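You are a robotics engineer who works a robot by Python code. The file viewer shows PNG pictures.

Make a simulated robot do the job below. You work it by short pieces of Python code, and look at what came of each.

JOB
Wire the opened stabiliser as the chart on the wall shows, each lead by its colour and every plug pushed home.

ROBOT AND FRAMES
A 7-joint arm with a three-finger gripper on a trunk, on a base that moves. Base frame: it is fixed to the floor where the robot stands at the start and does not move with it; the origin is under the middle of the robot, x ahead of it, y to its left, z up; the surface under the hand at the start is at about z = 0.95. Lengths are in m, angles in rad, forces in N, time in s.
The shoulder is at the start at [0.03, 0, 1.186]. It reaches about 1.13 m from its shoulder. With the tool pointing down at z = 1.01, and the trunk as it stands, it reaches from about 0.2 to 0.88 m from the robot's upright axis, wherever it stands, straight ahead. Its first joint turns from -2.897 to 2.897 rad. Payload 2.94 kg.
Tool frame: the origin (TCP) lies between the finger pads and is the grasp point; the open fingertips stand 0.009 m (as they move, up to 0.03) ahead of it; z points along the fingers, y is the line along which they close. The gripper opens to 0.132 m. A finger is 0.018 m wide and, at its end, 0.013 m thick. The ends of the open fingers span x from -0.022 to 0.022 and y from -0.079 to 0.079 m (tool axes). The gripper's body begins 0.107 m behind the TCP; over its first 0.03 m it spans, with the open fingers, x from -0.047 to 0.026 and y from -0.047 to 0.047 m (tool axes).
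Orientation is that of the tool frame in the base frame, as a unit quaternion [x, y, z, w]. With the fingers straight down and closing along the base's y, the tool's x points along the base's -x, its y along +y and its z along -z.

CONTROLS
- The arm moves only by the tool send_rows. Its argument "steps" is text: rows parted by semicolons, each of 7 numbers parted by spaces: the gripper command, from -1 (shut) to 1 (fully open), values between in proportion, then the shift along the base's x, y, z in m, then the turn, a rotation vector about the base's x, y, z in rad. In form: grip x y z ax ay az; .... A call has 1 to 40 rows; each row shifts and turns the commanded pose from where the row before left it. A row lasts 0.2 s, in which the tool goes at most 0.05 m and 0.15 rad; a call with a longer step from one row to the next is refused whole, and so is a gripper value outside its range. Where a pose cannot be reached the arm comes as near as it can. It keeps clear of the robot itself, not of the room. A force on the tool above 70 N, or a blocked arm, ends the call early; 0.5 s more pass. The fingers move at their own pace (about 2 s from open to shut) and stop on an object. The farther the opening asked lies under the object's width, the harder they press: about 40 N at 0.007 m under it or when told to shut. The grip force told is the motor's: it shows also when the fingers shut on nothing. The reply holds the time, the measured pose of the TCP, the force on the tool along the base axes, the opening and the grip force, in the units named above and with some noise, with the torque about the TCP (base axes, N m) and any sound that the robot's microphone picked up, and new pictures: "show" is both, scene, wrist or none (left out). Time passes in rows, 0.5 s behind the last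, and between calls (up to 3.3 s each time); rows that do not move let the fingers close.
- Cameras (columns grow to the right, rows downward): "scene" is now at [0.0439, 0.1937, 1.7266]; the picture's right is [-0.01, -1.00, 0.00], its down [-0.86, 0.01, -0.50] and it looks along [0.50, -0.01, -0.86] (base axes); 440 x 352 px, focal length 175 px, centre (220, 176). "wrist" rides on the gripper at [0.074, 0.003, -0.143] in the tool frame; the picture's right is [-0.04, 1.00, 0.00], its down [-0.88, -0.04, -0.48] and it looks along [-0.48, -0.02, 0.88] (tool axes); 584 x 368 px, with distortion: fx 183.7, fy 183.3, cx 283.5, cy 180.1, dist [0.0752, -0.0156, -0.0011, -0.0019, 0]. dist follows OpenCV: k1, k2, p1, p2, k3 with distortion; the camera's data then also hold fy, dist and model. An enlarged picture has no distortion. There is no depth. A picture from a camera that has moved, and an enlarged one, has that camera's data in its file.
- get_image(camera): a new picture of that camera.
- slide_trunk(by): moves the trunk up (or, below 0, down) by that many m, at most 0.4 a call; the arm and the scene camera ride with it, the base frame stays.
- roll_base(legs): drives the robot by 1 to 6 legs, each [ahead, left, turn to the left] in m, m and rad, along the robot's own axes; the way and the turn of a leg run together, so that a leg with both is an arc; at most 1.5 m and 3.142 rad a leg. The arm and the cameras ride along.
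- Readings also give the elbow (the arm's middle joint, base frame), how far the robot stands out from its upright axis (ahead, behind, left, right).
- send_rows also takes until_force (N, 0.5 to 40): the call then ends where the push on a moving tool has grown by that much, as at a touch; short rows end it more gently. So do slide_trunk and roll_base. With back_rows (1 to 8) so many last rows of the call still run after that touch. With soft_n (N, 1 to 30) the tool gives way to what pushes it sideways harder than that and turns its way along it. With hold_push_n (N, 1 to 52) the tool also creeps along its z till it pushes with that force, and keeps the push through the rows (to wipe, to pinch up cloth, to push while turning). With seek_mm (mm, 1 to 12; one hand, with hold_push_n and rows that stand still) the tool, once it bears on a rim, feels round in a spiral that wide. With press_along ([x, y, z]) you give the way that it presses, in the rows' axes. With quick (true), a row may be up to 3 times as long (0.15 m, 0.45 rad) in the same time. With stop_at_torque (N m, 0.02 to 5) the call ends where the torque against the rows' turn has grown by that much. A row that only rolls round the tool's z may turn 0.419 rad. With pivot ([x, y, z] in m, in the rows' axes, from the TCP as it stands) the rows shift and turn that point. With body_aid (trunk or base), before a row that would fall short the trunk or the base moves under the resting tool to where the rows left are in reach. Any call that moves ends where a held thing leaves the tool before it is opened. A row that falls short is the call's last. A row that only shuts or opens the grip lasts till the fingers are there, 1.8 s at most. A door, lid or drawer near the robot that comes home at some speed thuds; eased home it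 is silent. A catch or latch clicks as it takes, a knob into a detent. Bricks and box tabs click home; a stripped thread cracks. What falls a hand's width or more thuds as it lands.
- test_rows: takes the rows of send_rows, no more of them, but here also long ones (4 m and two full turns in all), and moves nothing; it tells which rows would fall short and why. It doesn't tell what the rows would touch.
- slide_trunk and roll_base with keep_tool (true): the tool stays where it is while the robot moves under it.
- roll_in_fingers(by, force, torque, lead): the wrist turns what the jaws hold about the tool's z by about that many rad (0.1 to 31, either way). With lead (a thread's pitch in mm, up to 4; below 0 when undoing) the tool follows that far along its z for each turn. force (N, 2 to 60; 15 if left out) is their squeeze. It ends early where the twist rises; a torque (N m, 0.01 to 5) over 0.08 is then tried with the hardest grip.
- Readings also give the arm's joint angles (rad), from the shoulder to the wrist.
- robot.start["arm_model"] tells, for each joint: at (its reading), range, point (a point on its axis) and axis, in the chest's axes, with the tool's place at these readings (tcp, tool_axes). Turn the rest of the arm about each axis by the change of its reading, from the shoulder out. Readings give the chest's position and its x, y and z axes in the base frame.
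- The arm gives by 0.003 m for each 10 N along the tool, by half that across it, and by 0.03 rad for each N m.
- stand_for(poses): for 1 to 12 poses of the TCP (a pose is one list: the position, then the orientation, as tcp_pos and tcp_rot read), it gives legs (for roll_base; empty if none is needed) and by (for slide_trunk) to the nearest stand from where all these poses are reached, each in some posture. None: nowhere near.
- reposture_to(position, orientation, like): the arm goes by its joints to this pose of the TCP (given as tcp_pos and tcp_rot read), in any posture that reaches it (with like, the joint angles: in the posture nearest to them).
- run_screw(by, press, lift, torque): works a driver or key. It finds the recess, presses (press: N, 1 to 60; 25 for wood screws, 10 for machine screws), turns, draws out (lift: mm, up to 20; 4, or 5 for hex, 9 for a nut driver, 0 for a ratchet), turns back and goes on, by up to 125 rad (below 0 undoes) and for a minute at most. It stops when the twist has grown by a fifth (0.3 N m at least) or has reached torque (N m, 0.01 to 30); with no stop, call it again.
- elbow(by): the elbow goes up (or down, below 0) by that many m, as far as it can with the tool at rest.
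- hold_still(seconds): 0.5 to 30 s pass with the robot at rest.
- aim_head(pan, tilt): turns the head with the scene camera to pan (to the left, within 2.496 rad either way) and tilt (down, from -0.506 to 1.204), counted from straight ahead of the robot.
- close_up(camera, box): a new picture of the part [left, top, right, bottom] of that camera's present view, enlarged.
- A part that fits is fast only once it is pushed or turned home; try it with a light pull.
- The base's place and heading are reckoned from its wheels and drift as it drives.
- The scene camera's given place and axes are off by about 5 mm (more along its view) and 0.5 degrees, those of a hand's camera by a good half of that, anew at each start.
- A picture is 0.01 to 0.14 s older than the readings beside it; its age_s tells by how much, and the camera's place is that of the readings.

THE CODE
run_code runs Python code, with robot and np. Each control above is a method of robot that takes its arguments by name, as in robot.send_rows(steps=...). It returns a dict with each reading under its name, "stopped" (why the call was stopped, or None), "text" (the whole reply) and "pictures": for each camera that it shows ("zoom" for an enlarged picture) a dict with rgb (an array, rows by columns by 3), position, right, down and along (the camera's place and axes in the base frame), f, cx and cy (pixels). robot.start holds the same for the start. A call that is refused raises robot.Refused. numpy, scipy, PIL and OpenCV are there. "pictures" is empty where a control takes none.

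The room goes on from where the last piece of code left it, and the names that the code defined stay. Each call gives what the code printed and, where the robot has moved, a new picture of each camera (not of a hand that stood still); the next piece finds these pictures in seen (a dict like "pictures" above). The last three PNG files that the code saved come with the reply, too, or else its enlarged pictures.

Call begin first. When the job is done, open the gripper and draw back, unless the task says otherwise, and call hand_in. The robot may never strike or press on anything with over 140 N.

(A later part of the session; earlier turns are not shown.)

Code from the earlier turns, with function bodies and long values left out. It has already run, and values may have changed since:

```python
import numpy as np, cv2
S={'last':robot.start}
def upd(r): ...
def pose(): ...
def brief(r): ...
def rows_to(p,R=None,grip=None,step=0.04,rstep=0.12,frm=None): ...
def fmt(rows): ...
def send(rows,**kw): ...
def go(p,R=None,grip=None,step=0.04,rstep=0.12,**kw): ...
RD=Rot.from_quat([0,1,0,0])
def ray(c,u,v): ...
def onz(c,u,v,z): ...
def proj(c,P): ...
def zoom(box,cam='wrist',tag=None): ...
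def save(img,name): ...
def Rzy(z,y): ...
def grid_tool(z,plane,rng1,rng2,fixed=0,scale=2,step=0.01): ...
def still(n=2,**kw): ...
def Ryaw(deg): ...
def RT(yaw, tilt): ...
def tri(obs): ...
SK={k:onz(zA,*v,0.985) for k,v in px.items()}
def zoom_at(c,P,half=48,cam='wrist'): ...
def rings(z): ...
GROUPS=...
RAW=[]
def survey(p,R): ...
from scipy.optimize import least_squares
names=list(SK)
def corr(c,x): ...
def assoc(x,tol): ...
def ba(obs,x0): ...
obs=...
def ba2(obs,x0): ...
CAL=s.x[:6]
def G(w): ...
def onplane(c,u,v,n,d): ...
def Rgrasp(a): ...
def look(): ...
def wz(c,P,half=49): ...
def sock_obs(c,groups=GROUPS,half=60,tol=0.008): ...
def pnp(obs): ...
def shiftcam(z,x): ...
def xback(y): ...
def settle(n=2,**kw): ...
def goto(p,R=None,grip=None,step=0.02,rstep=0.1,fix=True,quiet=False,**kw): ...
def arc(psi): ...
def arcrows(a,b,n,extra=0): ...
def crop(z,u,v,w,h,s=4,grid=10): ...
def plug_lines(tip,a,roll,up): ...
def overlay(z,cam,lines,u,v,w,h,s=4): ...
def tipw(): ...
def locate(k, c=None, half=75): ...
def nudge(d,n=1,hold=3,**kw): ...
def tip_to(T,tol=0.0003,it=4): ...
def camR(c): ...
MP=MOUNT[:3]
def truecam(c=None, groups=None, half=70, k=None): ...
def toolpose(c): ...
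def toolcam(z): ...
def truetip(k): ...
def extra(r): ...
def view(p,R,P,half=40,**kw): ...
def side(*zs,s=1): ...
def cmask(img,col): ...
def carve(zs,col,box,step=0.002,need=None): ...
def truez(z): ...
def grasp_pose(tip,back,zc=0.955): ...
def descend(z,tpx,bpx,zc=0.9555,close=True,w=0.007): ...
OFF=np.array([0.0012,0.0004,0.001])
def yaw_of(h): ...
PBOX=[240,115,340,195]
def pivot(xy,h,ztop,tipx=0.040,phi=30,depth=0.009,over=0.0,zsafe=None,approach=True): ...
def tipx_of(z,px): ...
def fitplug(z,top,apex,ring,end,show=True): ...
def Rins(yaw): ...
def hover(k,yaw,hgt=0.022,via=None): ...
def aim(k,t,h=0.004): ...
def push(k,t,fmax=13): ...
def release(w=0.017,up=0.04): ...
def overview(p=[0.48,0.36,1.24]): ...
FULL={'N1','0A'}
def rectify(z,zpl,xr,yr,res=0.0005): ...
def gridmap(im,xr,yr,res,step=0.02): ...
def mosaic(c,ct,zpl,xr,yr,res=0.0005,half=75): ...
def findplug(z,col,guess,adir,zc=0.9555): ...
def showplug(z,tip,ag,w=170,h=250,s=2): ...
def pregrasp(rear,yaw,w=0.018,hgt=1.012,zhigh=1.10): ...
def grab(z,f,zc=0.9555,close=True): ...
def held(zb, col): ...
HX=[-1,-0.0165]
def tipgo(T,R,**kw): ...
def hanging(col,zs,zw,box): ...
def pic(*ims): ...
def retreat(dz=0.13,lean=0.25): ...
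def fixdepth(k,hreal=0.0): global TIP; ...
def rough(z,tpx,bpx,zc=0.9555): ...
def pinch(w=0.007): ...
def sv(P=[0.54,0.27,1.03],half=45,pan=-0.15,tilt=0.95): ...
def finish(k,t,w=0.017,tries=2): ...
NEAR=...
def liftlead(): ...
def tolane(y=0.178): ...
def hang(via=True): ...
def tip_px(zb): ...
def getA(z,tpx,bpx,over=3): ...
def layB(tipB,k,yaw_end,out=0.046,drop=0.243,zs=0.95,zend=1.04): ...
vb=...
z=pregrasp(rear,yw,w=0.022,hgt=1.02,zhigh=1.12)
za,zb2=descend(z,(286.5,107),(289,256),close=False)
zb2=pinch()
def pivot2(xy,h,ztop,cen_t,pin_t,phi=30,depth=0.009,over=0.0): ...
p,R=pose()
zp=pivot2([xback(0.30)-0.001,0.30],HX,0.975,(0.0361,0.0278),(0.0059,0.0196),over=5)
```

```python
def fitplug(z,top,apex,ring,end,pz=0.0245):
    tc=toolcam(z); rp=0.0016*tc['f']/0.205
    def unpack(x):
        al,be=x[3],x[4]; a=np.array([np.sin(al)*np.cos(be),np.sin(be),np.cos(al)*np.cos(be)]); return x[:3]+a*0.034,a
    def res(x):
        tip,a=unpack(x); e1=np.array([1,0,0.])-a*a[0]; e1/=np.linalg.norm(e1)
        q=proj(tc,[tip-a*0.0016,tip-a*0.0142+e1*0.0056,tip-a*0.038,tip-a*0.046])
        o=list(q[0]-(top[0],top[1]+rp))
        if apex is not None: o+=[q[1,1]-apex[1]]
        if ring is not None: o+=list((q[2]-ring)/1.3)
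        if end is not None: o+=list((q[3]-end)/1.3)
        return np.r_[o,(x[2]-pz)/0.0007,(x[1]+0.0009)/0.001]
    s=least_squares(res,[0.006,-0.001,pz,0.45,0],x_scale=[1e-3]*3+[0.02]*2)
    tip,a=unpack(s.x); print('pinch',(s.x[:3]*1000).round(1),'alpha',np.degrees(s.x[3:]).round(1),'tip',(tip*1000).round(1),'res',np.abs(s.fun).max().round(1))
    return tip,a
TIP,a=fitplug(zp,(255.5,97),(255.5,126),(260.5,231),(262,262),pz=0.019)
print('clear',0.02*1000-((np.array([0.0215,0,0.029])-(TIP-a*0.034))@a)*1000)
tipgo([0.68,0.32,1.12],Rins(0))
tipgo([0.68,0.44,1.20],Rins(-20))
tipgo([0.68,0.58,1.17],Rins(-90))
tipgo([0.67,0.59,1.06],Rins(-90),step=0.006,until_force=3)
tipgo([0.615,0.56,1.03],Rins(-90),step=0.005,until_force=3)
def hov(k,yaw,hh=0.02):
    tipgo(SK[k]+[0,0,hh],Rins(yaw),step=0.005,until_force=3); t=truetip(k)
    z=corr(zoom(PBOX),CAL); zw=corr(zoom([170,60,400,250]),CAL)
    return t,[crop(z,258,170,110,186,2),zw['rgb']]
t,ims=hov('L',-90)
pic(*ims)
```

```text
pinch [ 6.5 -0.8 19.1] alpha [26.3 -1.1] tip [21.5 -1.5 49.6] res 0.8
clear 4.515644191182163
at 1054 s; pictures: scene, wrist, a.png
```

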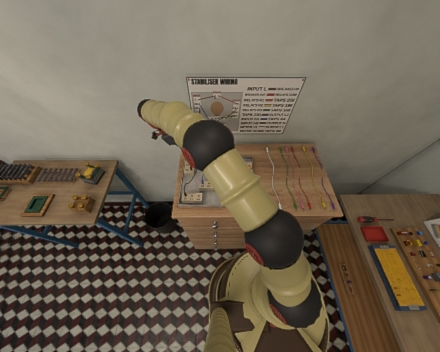

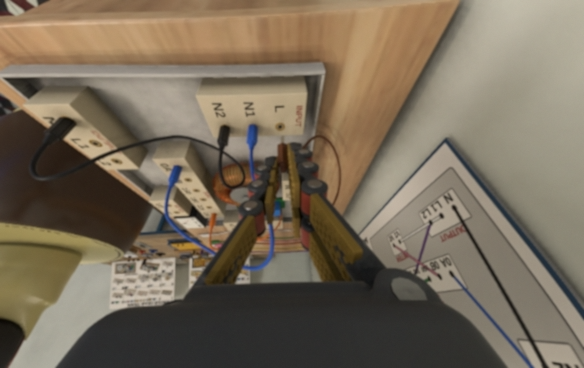

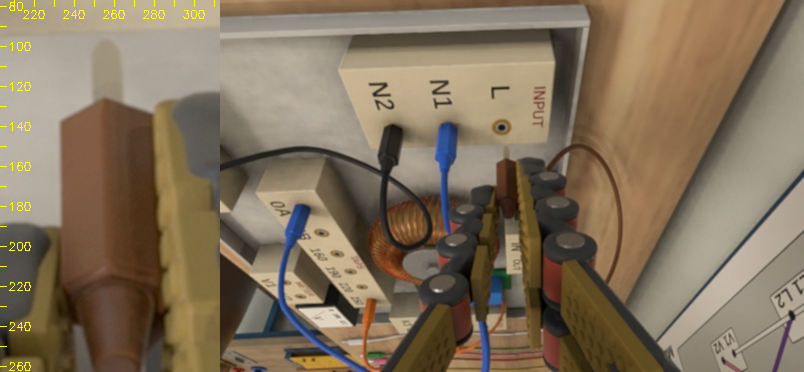

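```python
TH=np.radians(-0.93); EX=np.array([np.cos(TH),np.sin(TH),0]); EY=np.array([-np.sin(TH),np.cos(TH),0])
LAB={k:SK[k]+(EY*0.0215 if k in('L','N1','N2','COM','K1','K2','K3') else -EX*0.015) for k in names}
RES=0.00015; HXm,HYm=0.0072,0.0125
def patch(z,P,hx,hy):
    return cv2.cvtColor(rectify(z,0.99,(P[0]-hx,P[0]+hx+1e-9),(P[1]-hy,P[1]+hy+1e-9),RES),cv2.COLOR_RGB2GRAY)
cands={k:[] for k in names}
for vi,zs_ in enumerate(RAW):
    ob=[(o[2],corr(o[1],CAL),o[3],o[4],None) for o in obs if o[0]==vi]
    x,e=pnp(ob)
    for z_ in zs_:
        zt=shiftcam(corr(z_,CAL),x)
        for k in names:
            im=patch(zt,LAB[k],HXm,HYm)
            if im.min()>0: cands[k].append(im)
TPL={}
for k in names:
    L_c=cands[k]; N_=np.array([[cv2.matchTemplate(p1,p2,cv2.TM_CCOEFF_NORMED)[0,0] for p1 in L_c] for p2 in L_c])
    good=np.nonzero(N_[np.argmax((N_>0.9).sum(1)+N_.mean(1))]>0.9)[0]
    TPL[k]=np.mean([L_c[i] for i in good],0).astype(np.uint8); print(k,len(L_c),len(good),end='; ')
def label_obs(z,ks):
    out=[]; m=0.006
    for k in ks:
        q=proj(z,LAB[k])[0]
        if not(20<q[0]<564 and 10<q[1]<362): continue
        im=patch(z,LAB[k],HXm+m,HYm+m); r=cv2.matchTemplate(im,TPL[k],cv2.TM_CCOEFF_NORMED); _,mx,_,(u,v)=cv2.minMaxLoc(r)
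        if mx<0.85 or u in(0,r.shape[1]-1) or v in (0,r.shape[0]-1): continue
        du=0.5*(r[v,u-1]-r[v,u+1])/(r[v,u-1]-2*r[v,u]+r[v,u+1]); dv=0.5*(r[v-1,u]-r[v+1,u])/(r[v-1,u]-2*r[v,u]+r[v+1,u])
        P=LAB[k]+[m-(v+dv)*RES,m-(u+du)*RES,0]; uv=proj(z,P)[0]; out.append((k+'_l',z,uv[0],uv[1],P))
    return out
LM=dict(SK); LM.update({k+'_l':LAB[k] for k in names})
def pnp(obs):
    def res(x):
        o=[]
        for k,z,u,v,q in obs:
            cc=shiftcam(z,x); o+=list((proj(cc,LM[k])[0]-(u,v))/z['f']*np.linalg.norm(LM[k]-cc['position'])/0.00005)
        return np.r_[o,(x[:3]+OFF)/0.0015,x[3:]/0.003]
    s=least_squares(res,np.zeros(6),x_scale=1e-3,loss='soft_l1',f_scale=2); return s.x,np.sqrt(np.mean(s.fun[:-6]**2))*0.05
def truecam(c=None,groups=None,half=62,k=None):
    if c is None: c=look()
    ob=[]
    for g in GROUPS:
        if k is not None and min(np.linalg.norm(SK[n]-SK[k]) for n in g)>0.11: continue
        P=np.mean([SK[n] for n in g]+[LAB[n] for n in g],0); uv=proj(c,P)[0]
        if not(60<uv[0]<524 and 10<uv[1]<285): continue
        z=wz(c,P,half)
        for u,v,s in rings(z):
            q=onz(z,u,v,0.99); d={n:np.linalg.norm(q-SK[n]) for n in names if n not in FULL}
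            if d and min(d.values())<0.007: ob.append((min(d,key=d.get),z,u,v,q))
        ob+=label_obs(z,g)
    n=len(set(o[0] for o in ob))
    if n<2: return None,c,n
    x,e=pnp(ob); S['pnp']=(sorted(set(o[0] for o in ob)),round(e,3))
    return shiftcam(c,x),c,n
t=truetip('L'); print(S['pnp'])
save(np.vstack([np.hstack([TPL[k] for k in names[:10]]),np.hstack([TPL[k] for k in names[10:]])])[::-1,::-1][::-1,::-1],'a.png')
```

```text
250 9 9; 220 9 9; 190 9 9; 160 9 9; 0B 6 6; 0A 7 7; V2 6 4; V1 7 7; L2 5 4; L1 5 4; N 4 3; COM 7 6; K1 10 6; OUT 6 5; IN 6 5; L 4 3; N1 5 3; N2 4 3; K2 11 7; K3 8 8;   true tip 4 [ 1.77  2.78 19.14] axis [ 0.005 -0.004 -1.   ]
(['L', 'L_l', 'N1_l', 'N2_l'], np.float64(0.072))
at 1054 s; pictures: scene, wrist, a.png
```

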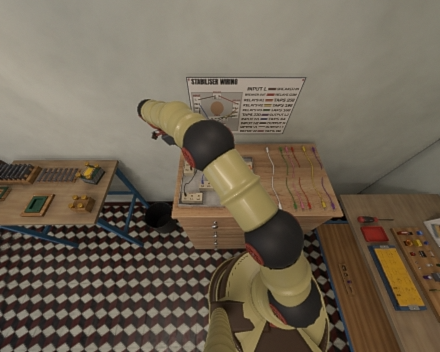

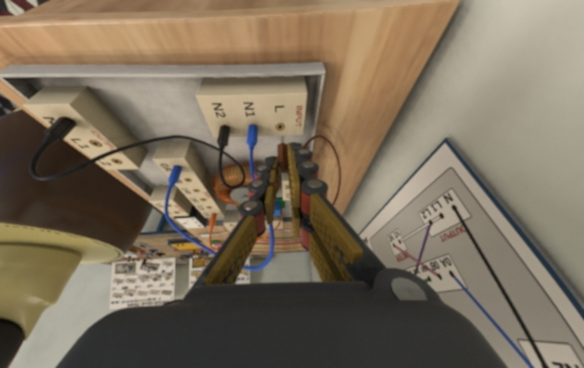

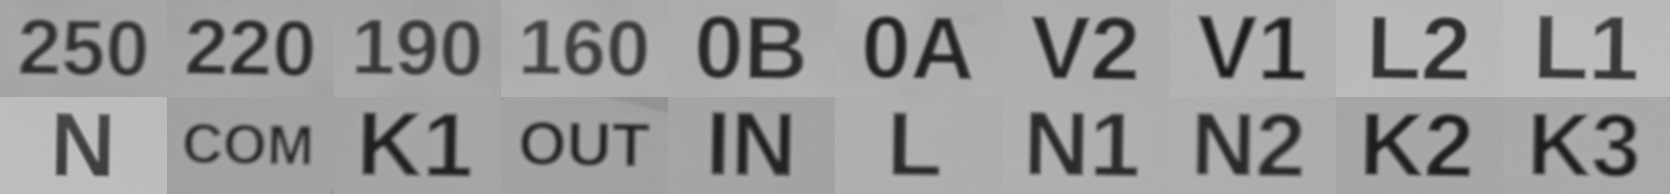

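```python
ok,ims=finish('L',t,w=0.015)
if ok and retreat(0.14,0.35):
    goto([0.58,0.52,1.24],RT(-20,0),fix=False,quiet=True,step=0.02)
    va=view([0.58,0.40,1.22],RT(0,-8),[0.58,0.42,1.0],120); ims.append(va['rgb'])
pic(*ims)
```

```text
true tip 3 [ 0.75 -0.33  3.44] axis [ 0.004  0.    -1.   ]
  true tip 3 [ 0.09 -0.08  4.48] axis [ 0.005 -0.001 -1.   ]
  depth 5.2 [2.06, -0.98, 3.29] None
  depth 7.1 [1.76, -0.16, 4.61] []
  depth 9.9 [0.41, -0.22, 9.25] []
  depth 13.3 [0.29, -0.71, 8.56] []
  depth 15.0 [0.83, -0.26, 8.05] ['heard: snap']
  depth 15.3 [0.36, -1.16, 13.08] []
HOME
t 1071.9 pos [0.6085, 0.5474, 1.0533] rot [0.69, 0.687, -0.153, 0.169] F [-0.7, 0.5, -2.2] T [0.01, 0.03, 0.01] w 0.0153 ff 0.0 stop stopped in row 7: the force on the tool changed by as much as was asked; the commanded pose now lies on the row's line, as far along as the tool got
[]
retreat stopped in row 2: the force on the tool changed by as much as was asked; the commanded pose now lies on the row's line, as far along as the tool got [0.6083, 0.5504, 1.0557] []
at 1074 s; pictures: scene, wrist, a.png
```

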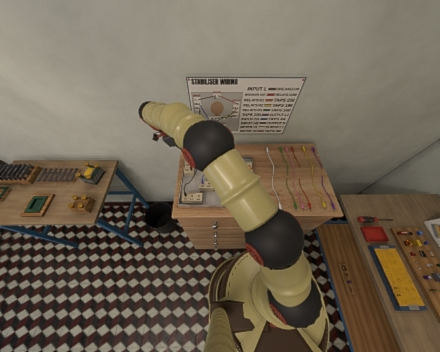

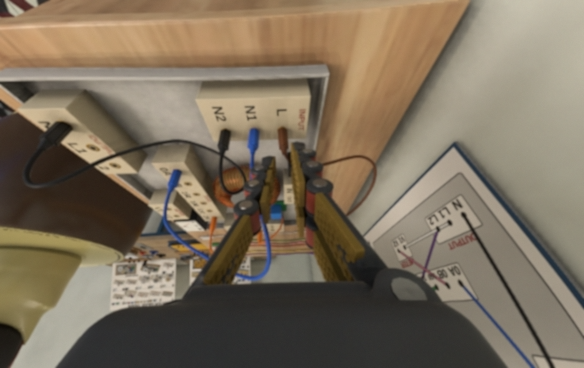

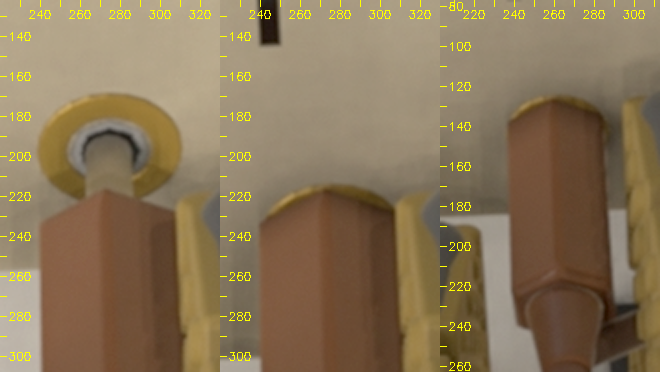

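```python
r=still(3); print(r['mean force'],r['tcp_pos'])
z=corr(zoom([250,115,350,205]),CAL); z2=corr(zoom([230,100,400,240]),CAL)
pic(crop(z,292,186,400,300,2),z2['rgb'])
```

```text
[0.23, 0.95, -1.97] [0.6083, 0.5504, 1.0556]
at 1075 s; pictures: scene, wrist, a.png
```

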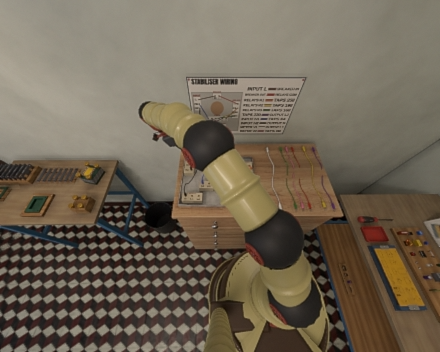

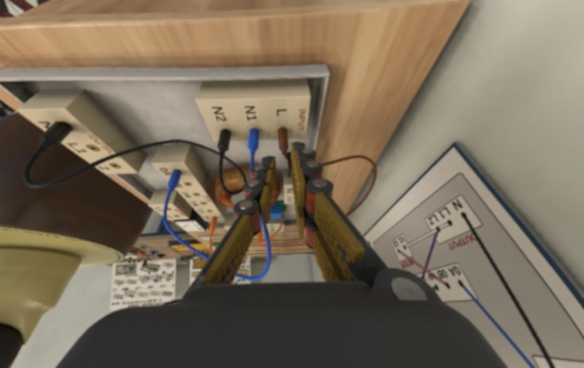

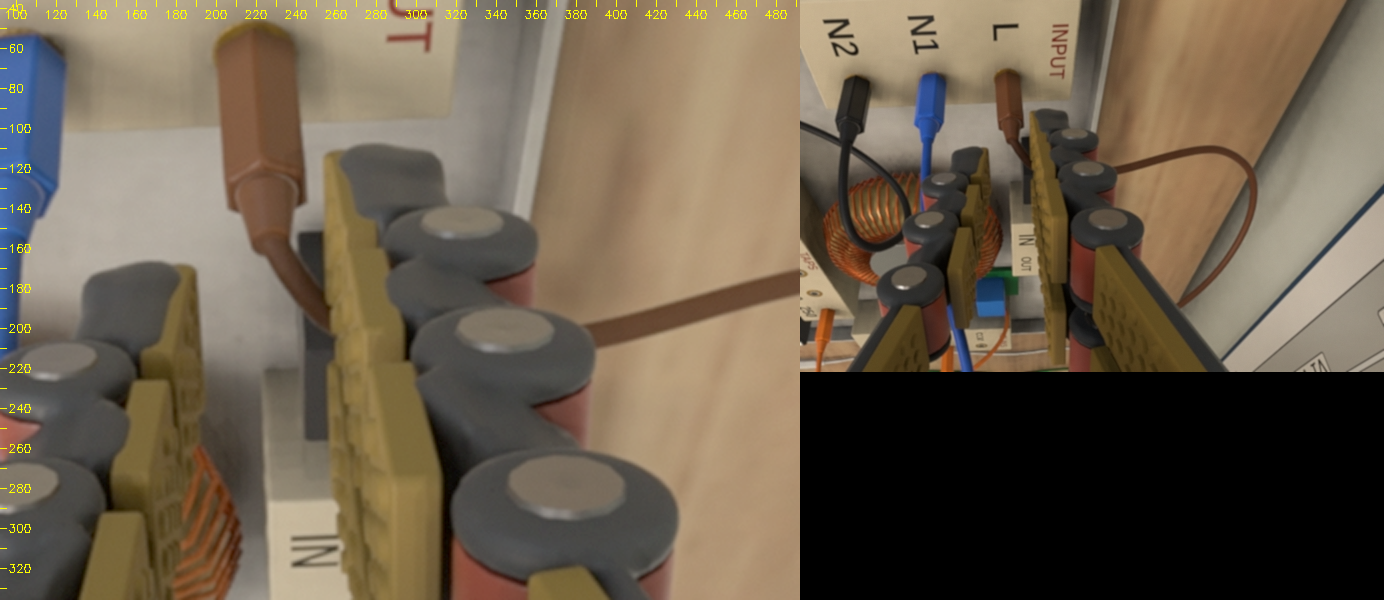

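```python
p,R=pose()
r=nudge(R.apply([0,0,0.005])+[0,-0.002,0],n=2); print(r['mean force'])
r=send([[S['grip'],0.002,0,0,0,0,0]]*6,until_force=3); print(r['stopped']); r=still(3); print(r['mean force'],r['tcp_pos'])
z1=corr(zoom([230,100,400,240]),CAL)
d=R.apply([0,0,-0.002])
r=send([[S['grip'],*d,0,0,0]]*12,until_force=3); print(r['stopped']); r=still(3); print(r['mean force'],r['tcp_pos'])
z2=corr(zoom([230,100,400,240]),CAL)
pic(z1['rgb'],z2['rgb'])
```

```text
[-0.5, 1.54, -0.84]
None
[0.38, -0.37, 0.24] [0.6209, 0.5462, 1.0532]
None
[-0.27, 0.15, 0.28] [0.62, 0.5552, 1.0749]
at 1081 s; pictures: scene, wrist, a.png
```

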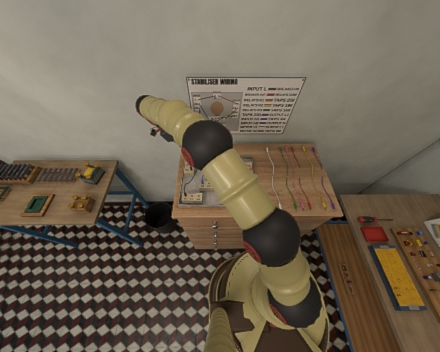

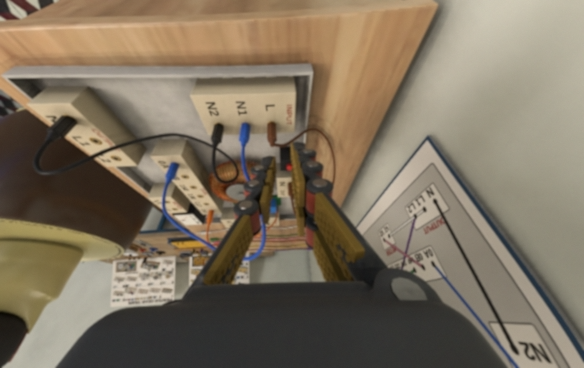

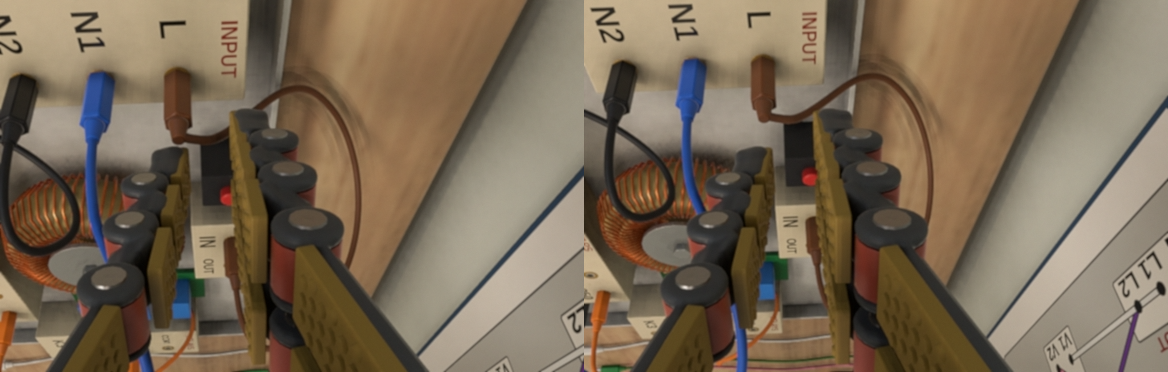

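```python
def lowview(P,yaw,tilt=-42,dist=0.2,elev=20):
    R=RT(yaw,tilt); h=Ryaw(yaw).apply([-1,0,0]); cam=np.array(P)+dist*(h*np.cos(np.radians(elev))+[0,0,np.sin(np.radians(elev))])
    return cam-R.apply(MP),R
p,R=lowview(SK['N1'],-90,tilt=-48,dist=0.24,elev=20); print(p,p+R.apply([0.022,0,0.029]))
print(robot.test_rows(steps=fmt(rows_to(p,R)))['text'])
p0,R0=pose(); goto(p0+[0,0.04,0.03],R0,step=0.008,until_force=3,fix=False,quiet=True)
goto(p,R,step=0.008,until_force=4,fix=False)
c=look(); z=wz(c,SK['N1']+[0,0,0.01],45)
pic(crop(z,292,186,560,300,2))
```

```text
[0.57567294 0.61858807 1.03274536] [0.57567294 0.61175774 0.99699139]
every row is in reach
t 1089.0 pos [0.576, 0.6196, 1.0325] rot [0.645, 0.647, -0.287, 0.288] F [-0.5, 0.5, -0.3] T [-0.01, 0.03, 0.01] w 0.0153 ff 0.0 stop None
at 1090 s; pictures: scene, wrist, a.png
```

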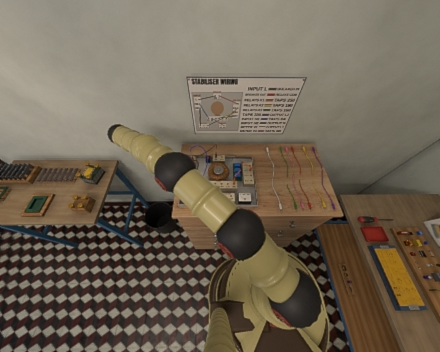

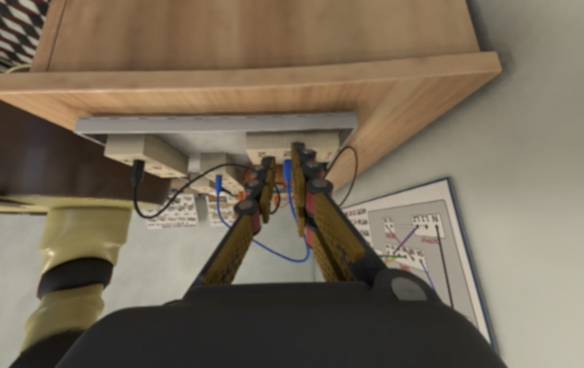

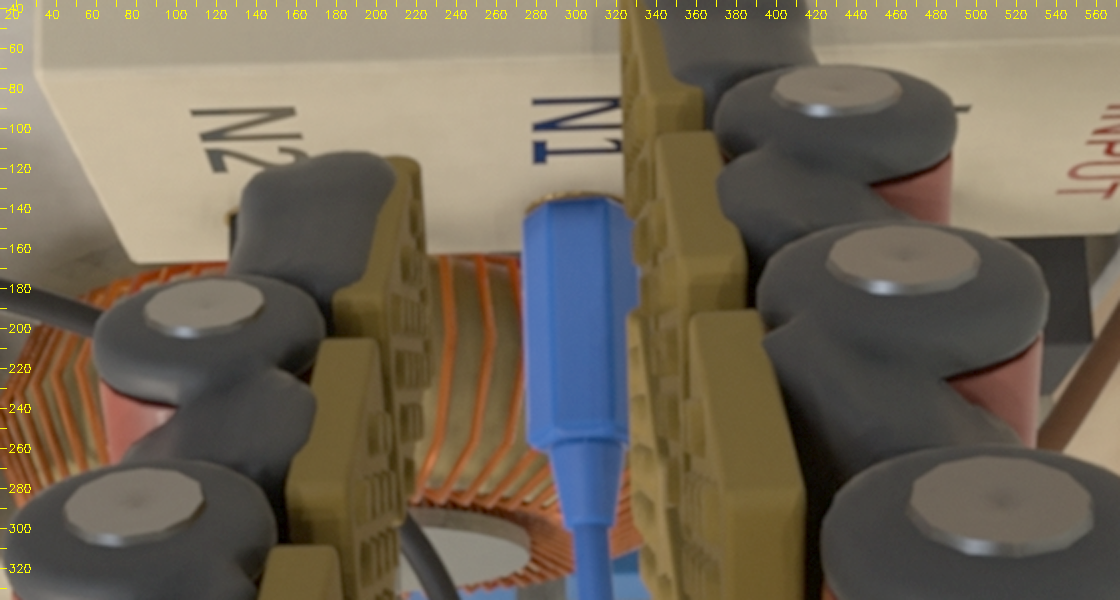

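```python
r=send([[G(0.11),0,0,0,0,0,0]]*2)
c=look(); z=wz(c,SK['N1']+[0,0,0.01],45)
pic(crop(z,292,186,480,240,3))
```

```text
at 1092 s; pictures: scene, wrist, a.png
```

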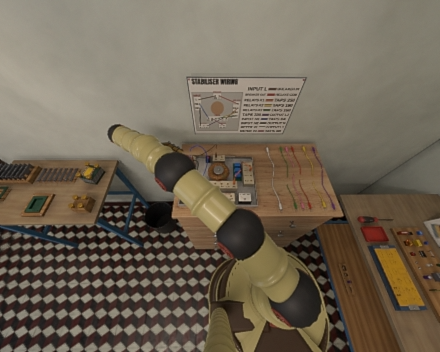

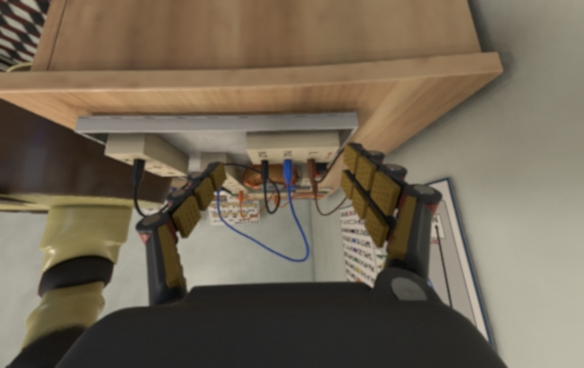

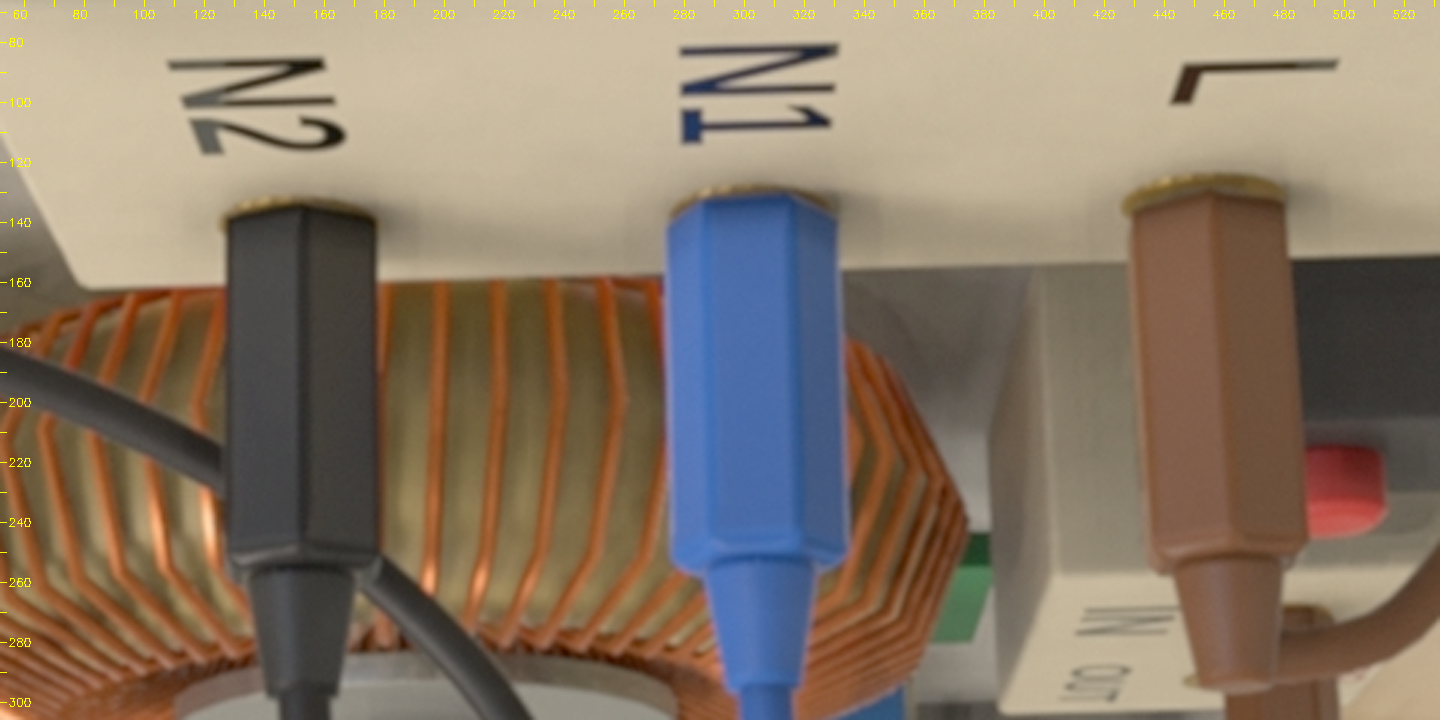

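```python
r=send([[G(0.0),0,0,0,0,0,0]]*2)
p,R=pose(); goto(p+[0.02,0.01,0.04],R,fix=False,quiet=True,step=0.01)
SEAT=np.array([0.0063,-0.0009,0.028])
Rq=RT(-90,-12); top=SK['L']+[0,0,0.032]
goto(top+OFF+[0,0.05,0.02]-Rq.apply(SEAT),Rq,fix=False,quiet=True,step=0.01)
goto(top+OFF+[0,0,0.012]-Rq.apply(SEAT),Rq,fix=False,quiet=True,step=0.005,until_force=3)
ct,c,n=truecam(k='L'); p,R=toolpose(ct); s=p+R.apply(SEAT); print(n,(s-top)*1000)
nudge(top+[0,0,0.006]-s,n=2)
ct,c,n=truecam(k='L'); p,R=toolpose(ct); s=p+R.apply(SEAT); print(n,(s-top)*1000)
z1=corr(zoom(PBOX),CAL)
if np.linalg.norm((s-top)[:2])<0.0015:
    r=send([[S['grip'],0,0,-0.001,0,0,0]]*10,until_force=3); print(r['stopped'],r['tcp_pos'])
    for i in range(6):
        r=nudge([0,0,-0.0015]); print(r['mean force'],r['tcp_pos'],extra(r))
        if r['mean force'][2]>12 or np.hypot(*r['mean force'][:2])>5: break
    z2=corr(zoom(PBOX),CAL)
    nudge([0,0.002,0.02],n=5); nudge([0,0.05,0.01],n=8)
    pic(crop(z1,258,170,200,260,2),crop(z2,258,170,200,260,2))
```

```text
3 [ 0.55188254 -1.3207573  11.94558865]
3 [-0.71260437  0.30095072  6.35515514]
stopped in row 10: the force on the tool changed by as much as was asked; the commanded pose now lies on the row's line, as far along as the tool got [0.6095, 0.5455, 1.0522]
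[-0.11, 0.24, 3.77] [0.6091, 0.5453, 1.0519] []
[-0.41, -0.22, 5.14] [0.6096, 0.5458, 1.0518] []
[-0.11, 0.2, 6.9] [0.6093, 0.5456, 1.0517] []
[-0.03, 0.11, 7.51] [0.6083, 0.545, 1.0489] []
[-1.28, -0.02, 10.8] [0.6086, 0.547, 1.0514] []
[-2.47, -0.81, 14.83] [0.6091, 0.5472, 1.0513] []
at 1116 s; pictures: scene, wrist, a.png
```

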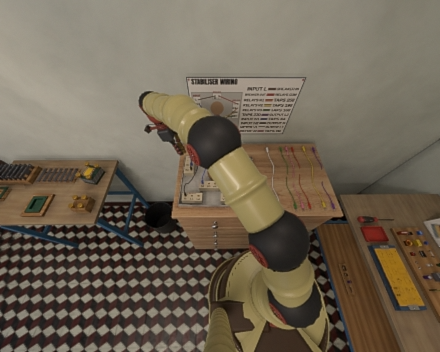

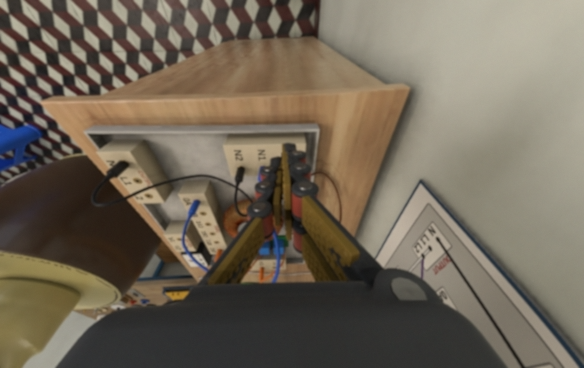

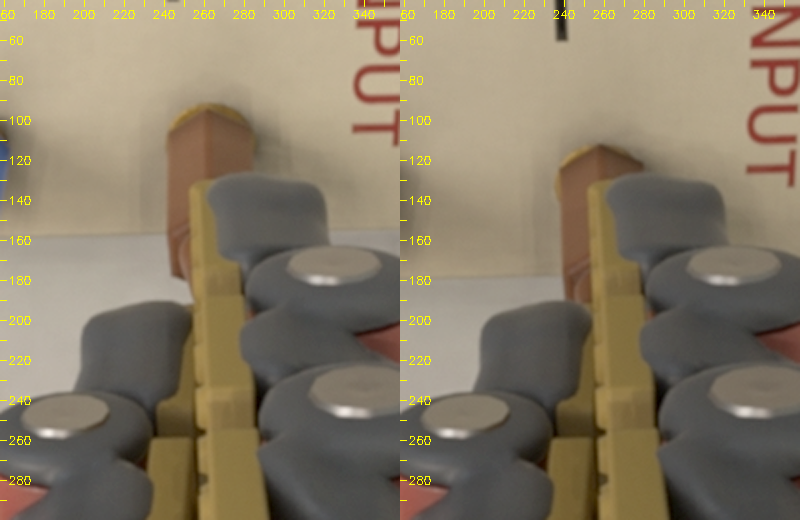

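```python
def release(w=0.017,up=0.045):
    r=still(3); F=r['mean force'][2]
    r=nudge([0,0,max(0.0005,(F-3)*0.0005)],n=2); 
    for i in range(4):
        if r['mean force'][2]<4: break
        r=nudge([0,0,0.0015])
    r=send([[G(w),0,0,0,0,0,0]]*2); z=corr(zoom(PBOX),CAL)
    p,R=pose(); d=R.apply([0,0,-0.003]); n=int(up/0.003)
    r=send([[S['grip'],*d,0,0,0]]*n,until_force=3); S['relstop']=r['stopped'] is not None; print('release',r['stopped'],r['tcp_pos'],r['ft_force'],extra(r))
    return z
def retreat(dz=0.13,lean=0.25):
    if S.get('relstop'): print('CAUGHT?'); return False
    p,R=pose(); h=R.apply([1,0,0]);h[2]=0;h/=np.linalg.norm(h)
    n=int(np.ceil(dz/0.012)); r=send([[S['grip'],*(h*lean*dz/n+[0,0,dz/n]),0,0,0]]*n,until_force=3.5); r2=still(2)
    print('retreat',r['stopped'],r2['tcp_pos'],extra(r)); return r['stopped'] is None
p,R=pose(); goto([p[0],p[1]+0.02,1.23],R,fix=False,quiet=True,step=0.015,until_force=4)
goto([0.50,0.30,1.25],RD,fix=False,quiet=True,step=0.03,grip=G(0.017))
def startlead(col):
    goto([0.42,NEAR[col][1],1.2],RD,fix=False,quiet=True,step=0.03)
    z=pregrasp(NEAR[col]+[0.013,0,0],0,w=0.017)
    f=findplug(z,col,NEAR[col],[-1,0])
    return z,f
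z,f=startlead('red')
pic(showplug(z,f[0],f[1],w=240,h=260,s=2) if f else z['rgb'])
```

```text
body [ 0.3637 -0.0229] len 24.2 wid 9.0 yaw 0.1
at 1135 s; pictures: scene, wrist, a.png
```

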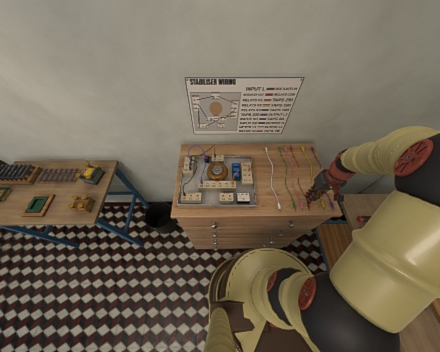

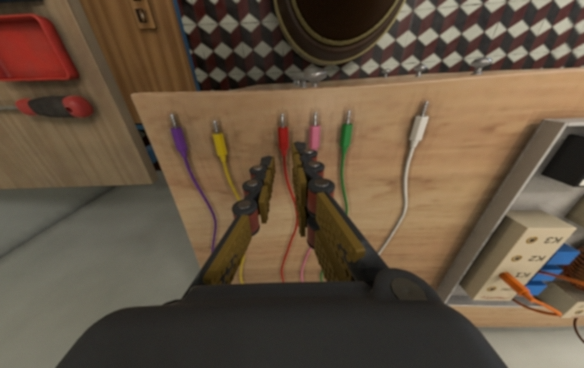

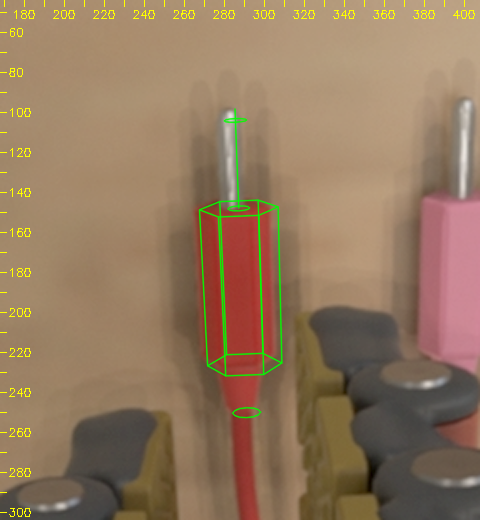

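```python
zp,ims=getA(z,(282.5,98),(288,249))
pic(*ims)
```

```text
len 0.0457 d [-0.003   0.0004 -0.0335] rv [-0.    -0.003 -0.003]
touch True [0.3767, -0.0241, 0.9795]
t 1143.2 pos [0.3761, -0.0225, 0.9974] rot [0.003, 1.0, 0.001, -0.002] F [-0.2, -0.4, 0.3] T [0.01, 0.03, -0.01] w 0.0116 ff 17.0 stop None
tip row 98 0.03928264516162221 0.0116
end of arc [2.58, 0.21, 0.42] 0.0099 13.4
t 1186.5 pos [0.4159, 0.2836, 1.0676] rot [-0.011, 0.966, 0.002, 0.259] F [1.1, 0.2, -0.2] T [0.03, -0.03, -0.02] w 0.0099 ff 13.1 stop None
at 1187 s; pictures: scene, wrist, a.png
```

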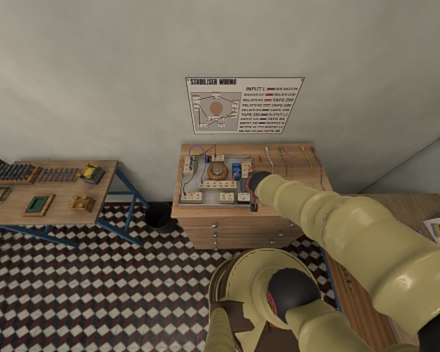

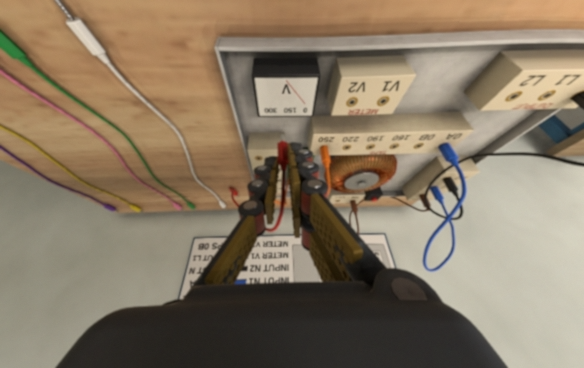

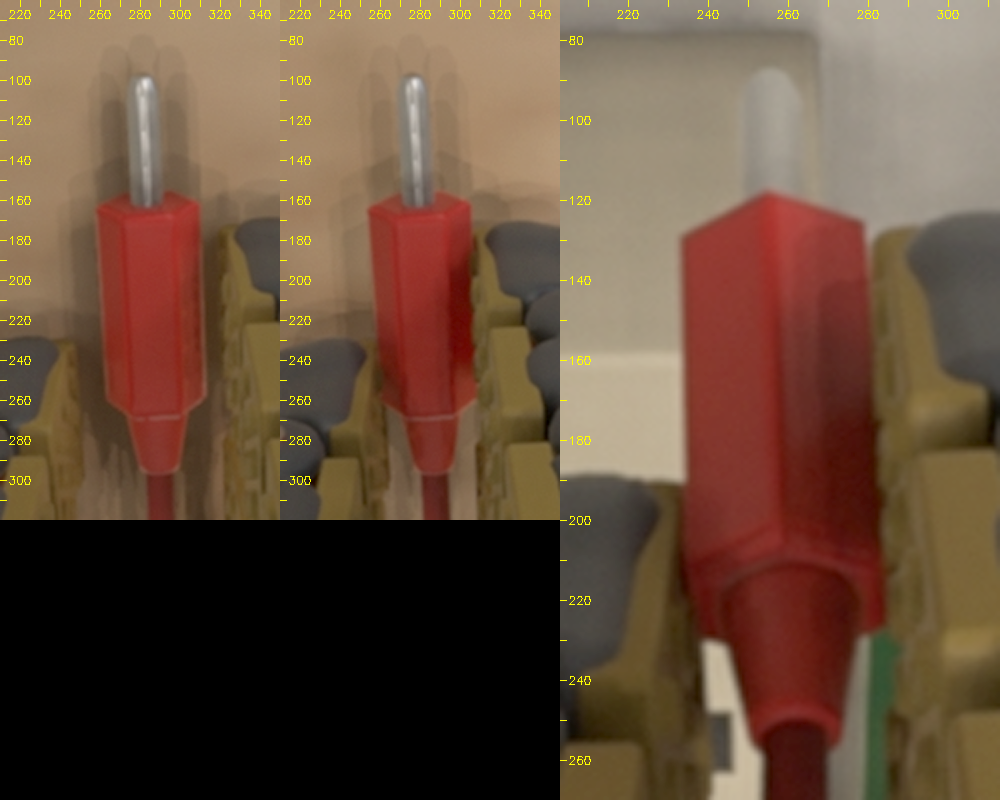

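```python
TIP,a=fitplug(zp,(255,86.5),(255.5,117.5),(260.5,223),(262,254))
hang()
t,ims=layB([0.605,0.135],'OUT',5)
pic(*ims)
```

```text
pinch [ 6.  -0.9 24.6] alpha [29.5 -1.2] tip [22.8 -1.6 54.2] res 0.6
lay yaw -95.54794224242862 dist 0.25857453968417354
  true tip 2 [-0.31 -0.55 20.62] axis [-0.002  0.001 -1.   ]
at 1222 s; pictures: scene, wrist, a.png
```

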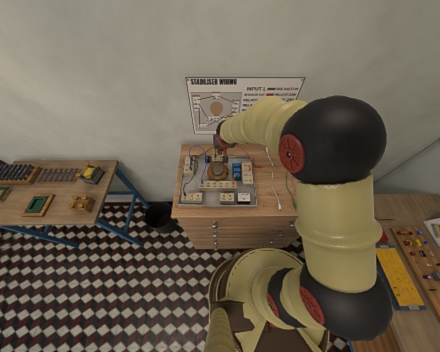

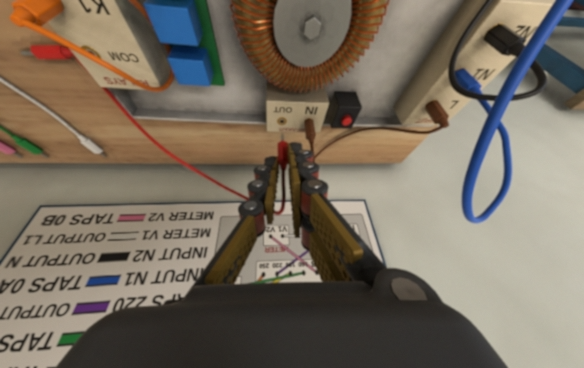

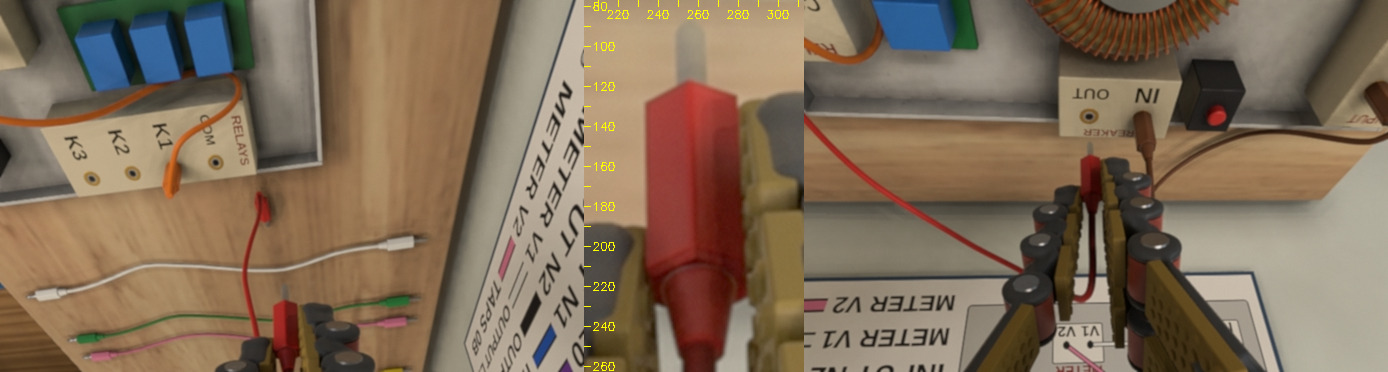

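```python
ok,ims=finish('OUT',t,w=0.015)
if ok and retreat(0.12,0.2):
    goto([0.58,0.28,1.22],RT(40,0),fix=False,quiet=True,step=0.02)
    vb=view([0.60,0.20,1.15],RT(90,0),[0.60,0.19,0.96],60); ims.append(side(vb))
pic(*ims)
```

```text
true tip 3 [-0.22  1.03  4.66] axis [ 0.002 -0.001 -1.   ]
  true tip 2 [0.22 0.03 3.8 ] axis [-0.002  0.001 -1.   ]
  depth 4.7 [0.31, 0.29, 2.77] None
  depth 8.4 [2.23, 0.05, 3.41] []
  depth 8.5 [2.42, -0.21, 6.11] []
  depth 10.5 [-0.81, -0.72, 9.11] []
  depth 14.1 [-0.32, -0.36, 7.33] ['heard: snap']
  depth 14.7 [-1.05, -0.75, 8.48] []
  depth 14.9 [-0.04, -3.22, 11.6] []
  depth 15.0 [-0.69, -2.78, 14.59] []
HOME
release None [0.601, 0.3894, 1.0728] [0.5, -0.3, 0.5] []
retreat None [0.5772, 0.3877, 1.1926] []
at 1255 s; pictures: scene, wrist, a.png
```

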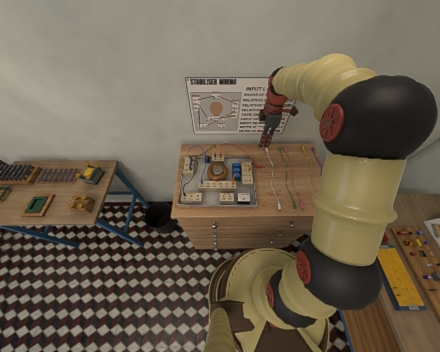

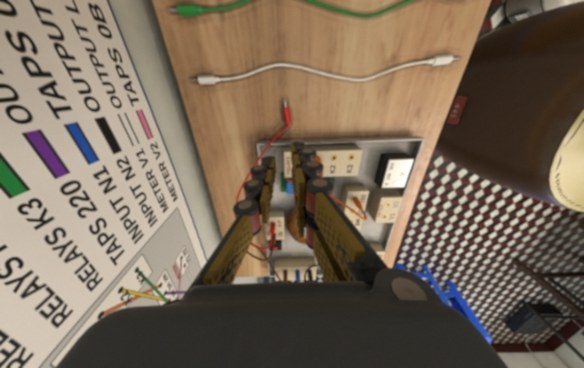

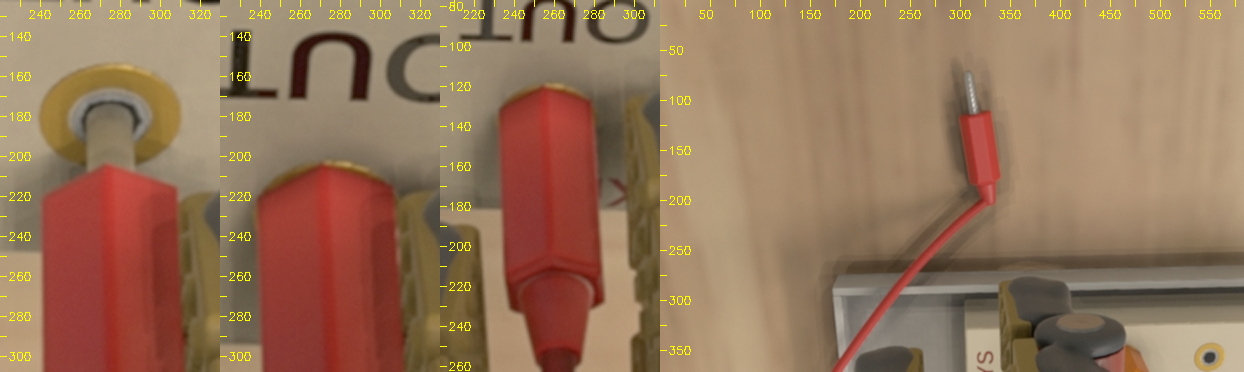

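```python
rear,yw,ag=rough(vb,(308,70),(331,203)); print(rear)
z=pregrasp(rear,yw,w=0.036,hgt=1.016,zhigh=1.12)
f=findplug(z,'red',rear+ag*0.012,ag)
pic(showplug(z,f[0],f[1],w=240,h=300,s=2) if f else z['rgb'], crop(z,285,190,240,300,2))
```

```text
tip [0.5931 0.1534 0.9555] len 0.0456 yaw 98.4
[0.58755713 0.19103131 0.9555    ]
body [0.591  0.1789] len 24.7 wid 9.3 yaw 98.9
at 1259 s; pictures: scene, wrist, a.png
```

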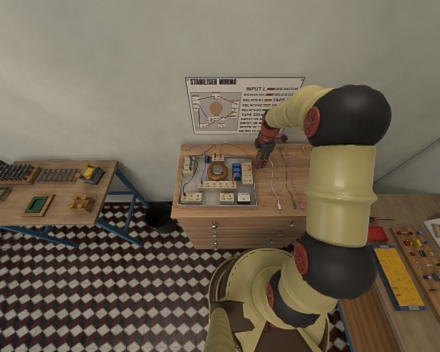

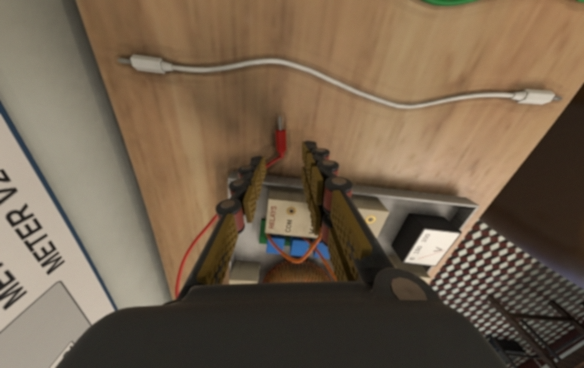

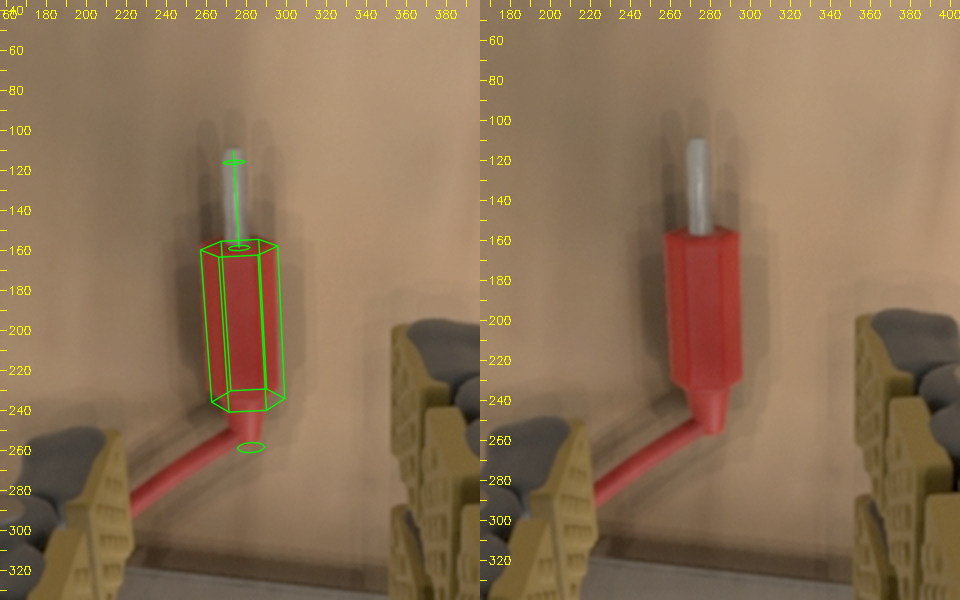

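```python
za,zb2=descend(z,(273.5,108.5),(280,256))
ims=[crop(za,270,190,240,260,2)]
if zb2: ims.append(crop(zb2,280,190,160,260,2)); print(tip_px(zb2))
pic(*ims)
```

```text
len 0.0456 d [ 0.0026  0.0003 -0.0354] rv [ 0.005  0.006 -0.001]
touch True [0.5874, 0.1945, 0.9822]
at 1263 s; pictures: scene, wrist, a.png
```

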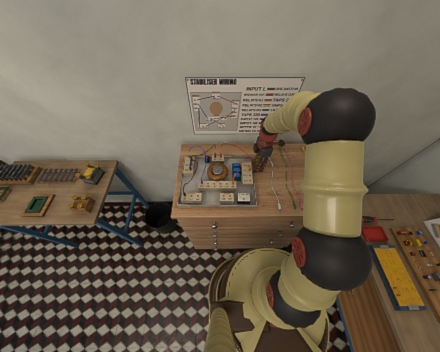

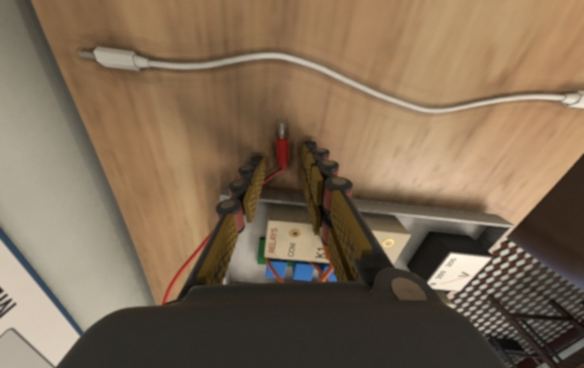

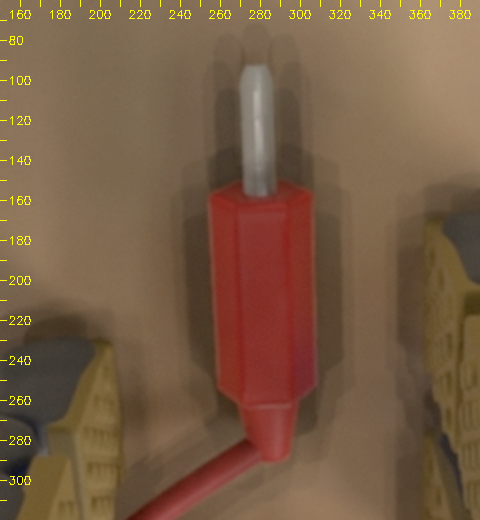

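```python
r=send([[S['grip'],0,0,-0.001,0,0,0]]*5,until_force=3); print(r['stopped'],r['tcp_pos']); r=still(3); print(r['tcp_pos'],r['mean force'])
if r['tcp_pos'][2]<0.9812:
    zb2=pinch(); v=tip_px(zb2); print(v)
    pic(crop(zb2,280,190,160,260,2))
```

```text
stopped in row 4: the force on the tool changed by as much as was asked; the commanded pose now lies on the row's line, as far along as the tool got [0.5878, 0.1946, 0.9821]
[0.5876, 0.1945, 0.9822] [-0.78, 0.98, 2.48]
at 1265 s; pictures: scene, wrist
```

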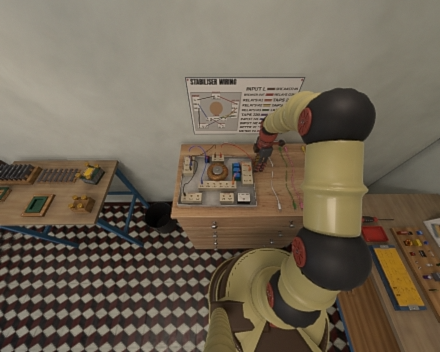

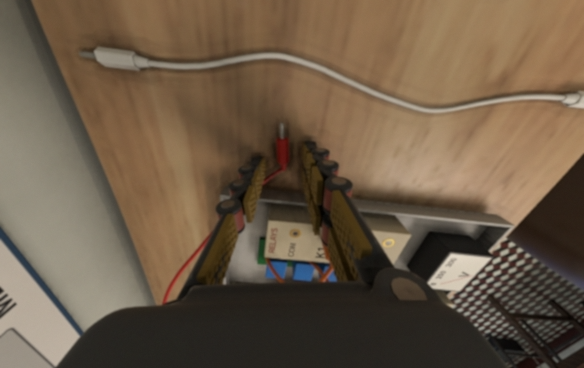

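```python
ct,c,n=truecam(k='COM'); print(n,S['pnp']); 
if ct is not None: print(toolpose(ct)[0],toolpose(c)[0],toolpose(ct)[1].apply([0,0,1]))
z=corr(zoom([215,130,345,215]),CAL); pic(side(z,s=2))
```

```text
3 (['COM', 'COM_l', 'K3'], np.float64(0.057))
[0.58978698 0.19313203 0.9796915 ] [0.59010966 0.19348007 0.97904511] [-0.00420516 -0.00166698 -0.99998977]
at 1266 s; pictures: scene, wrist, a.png
```

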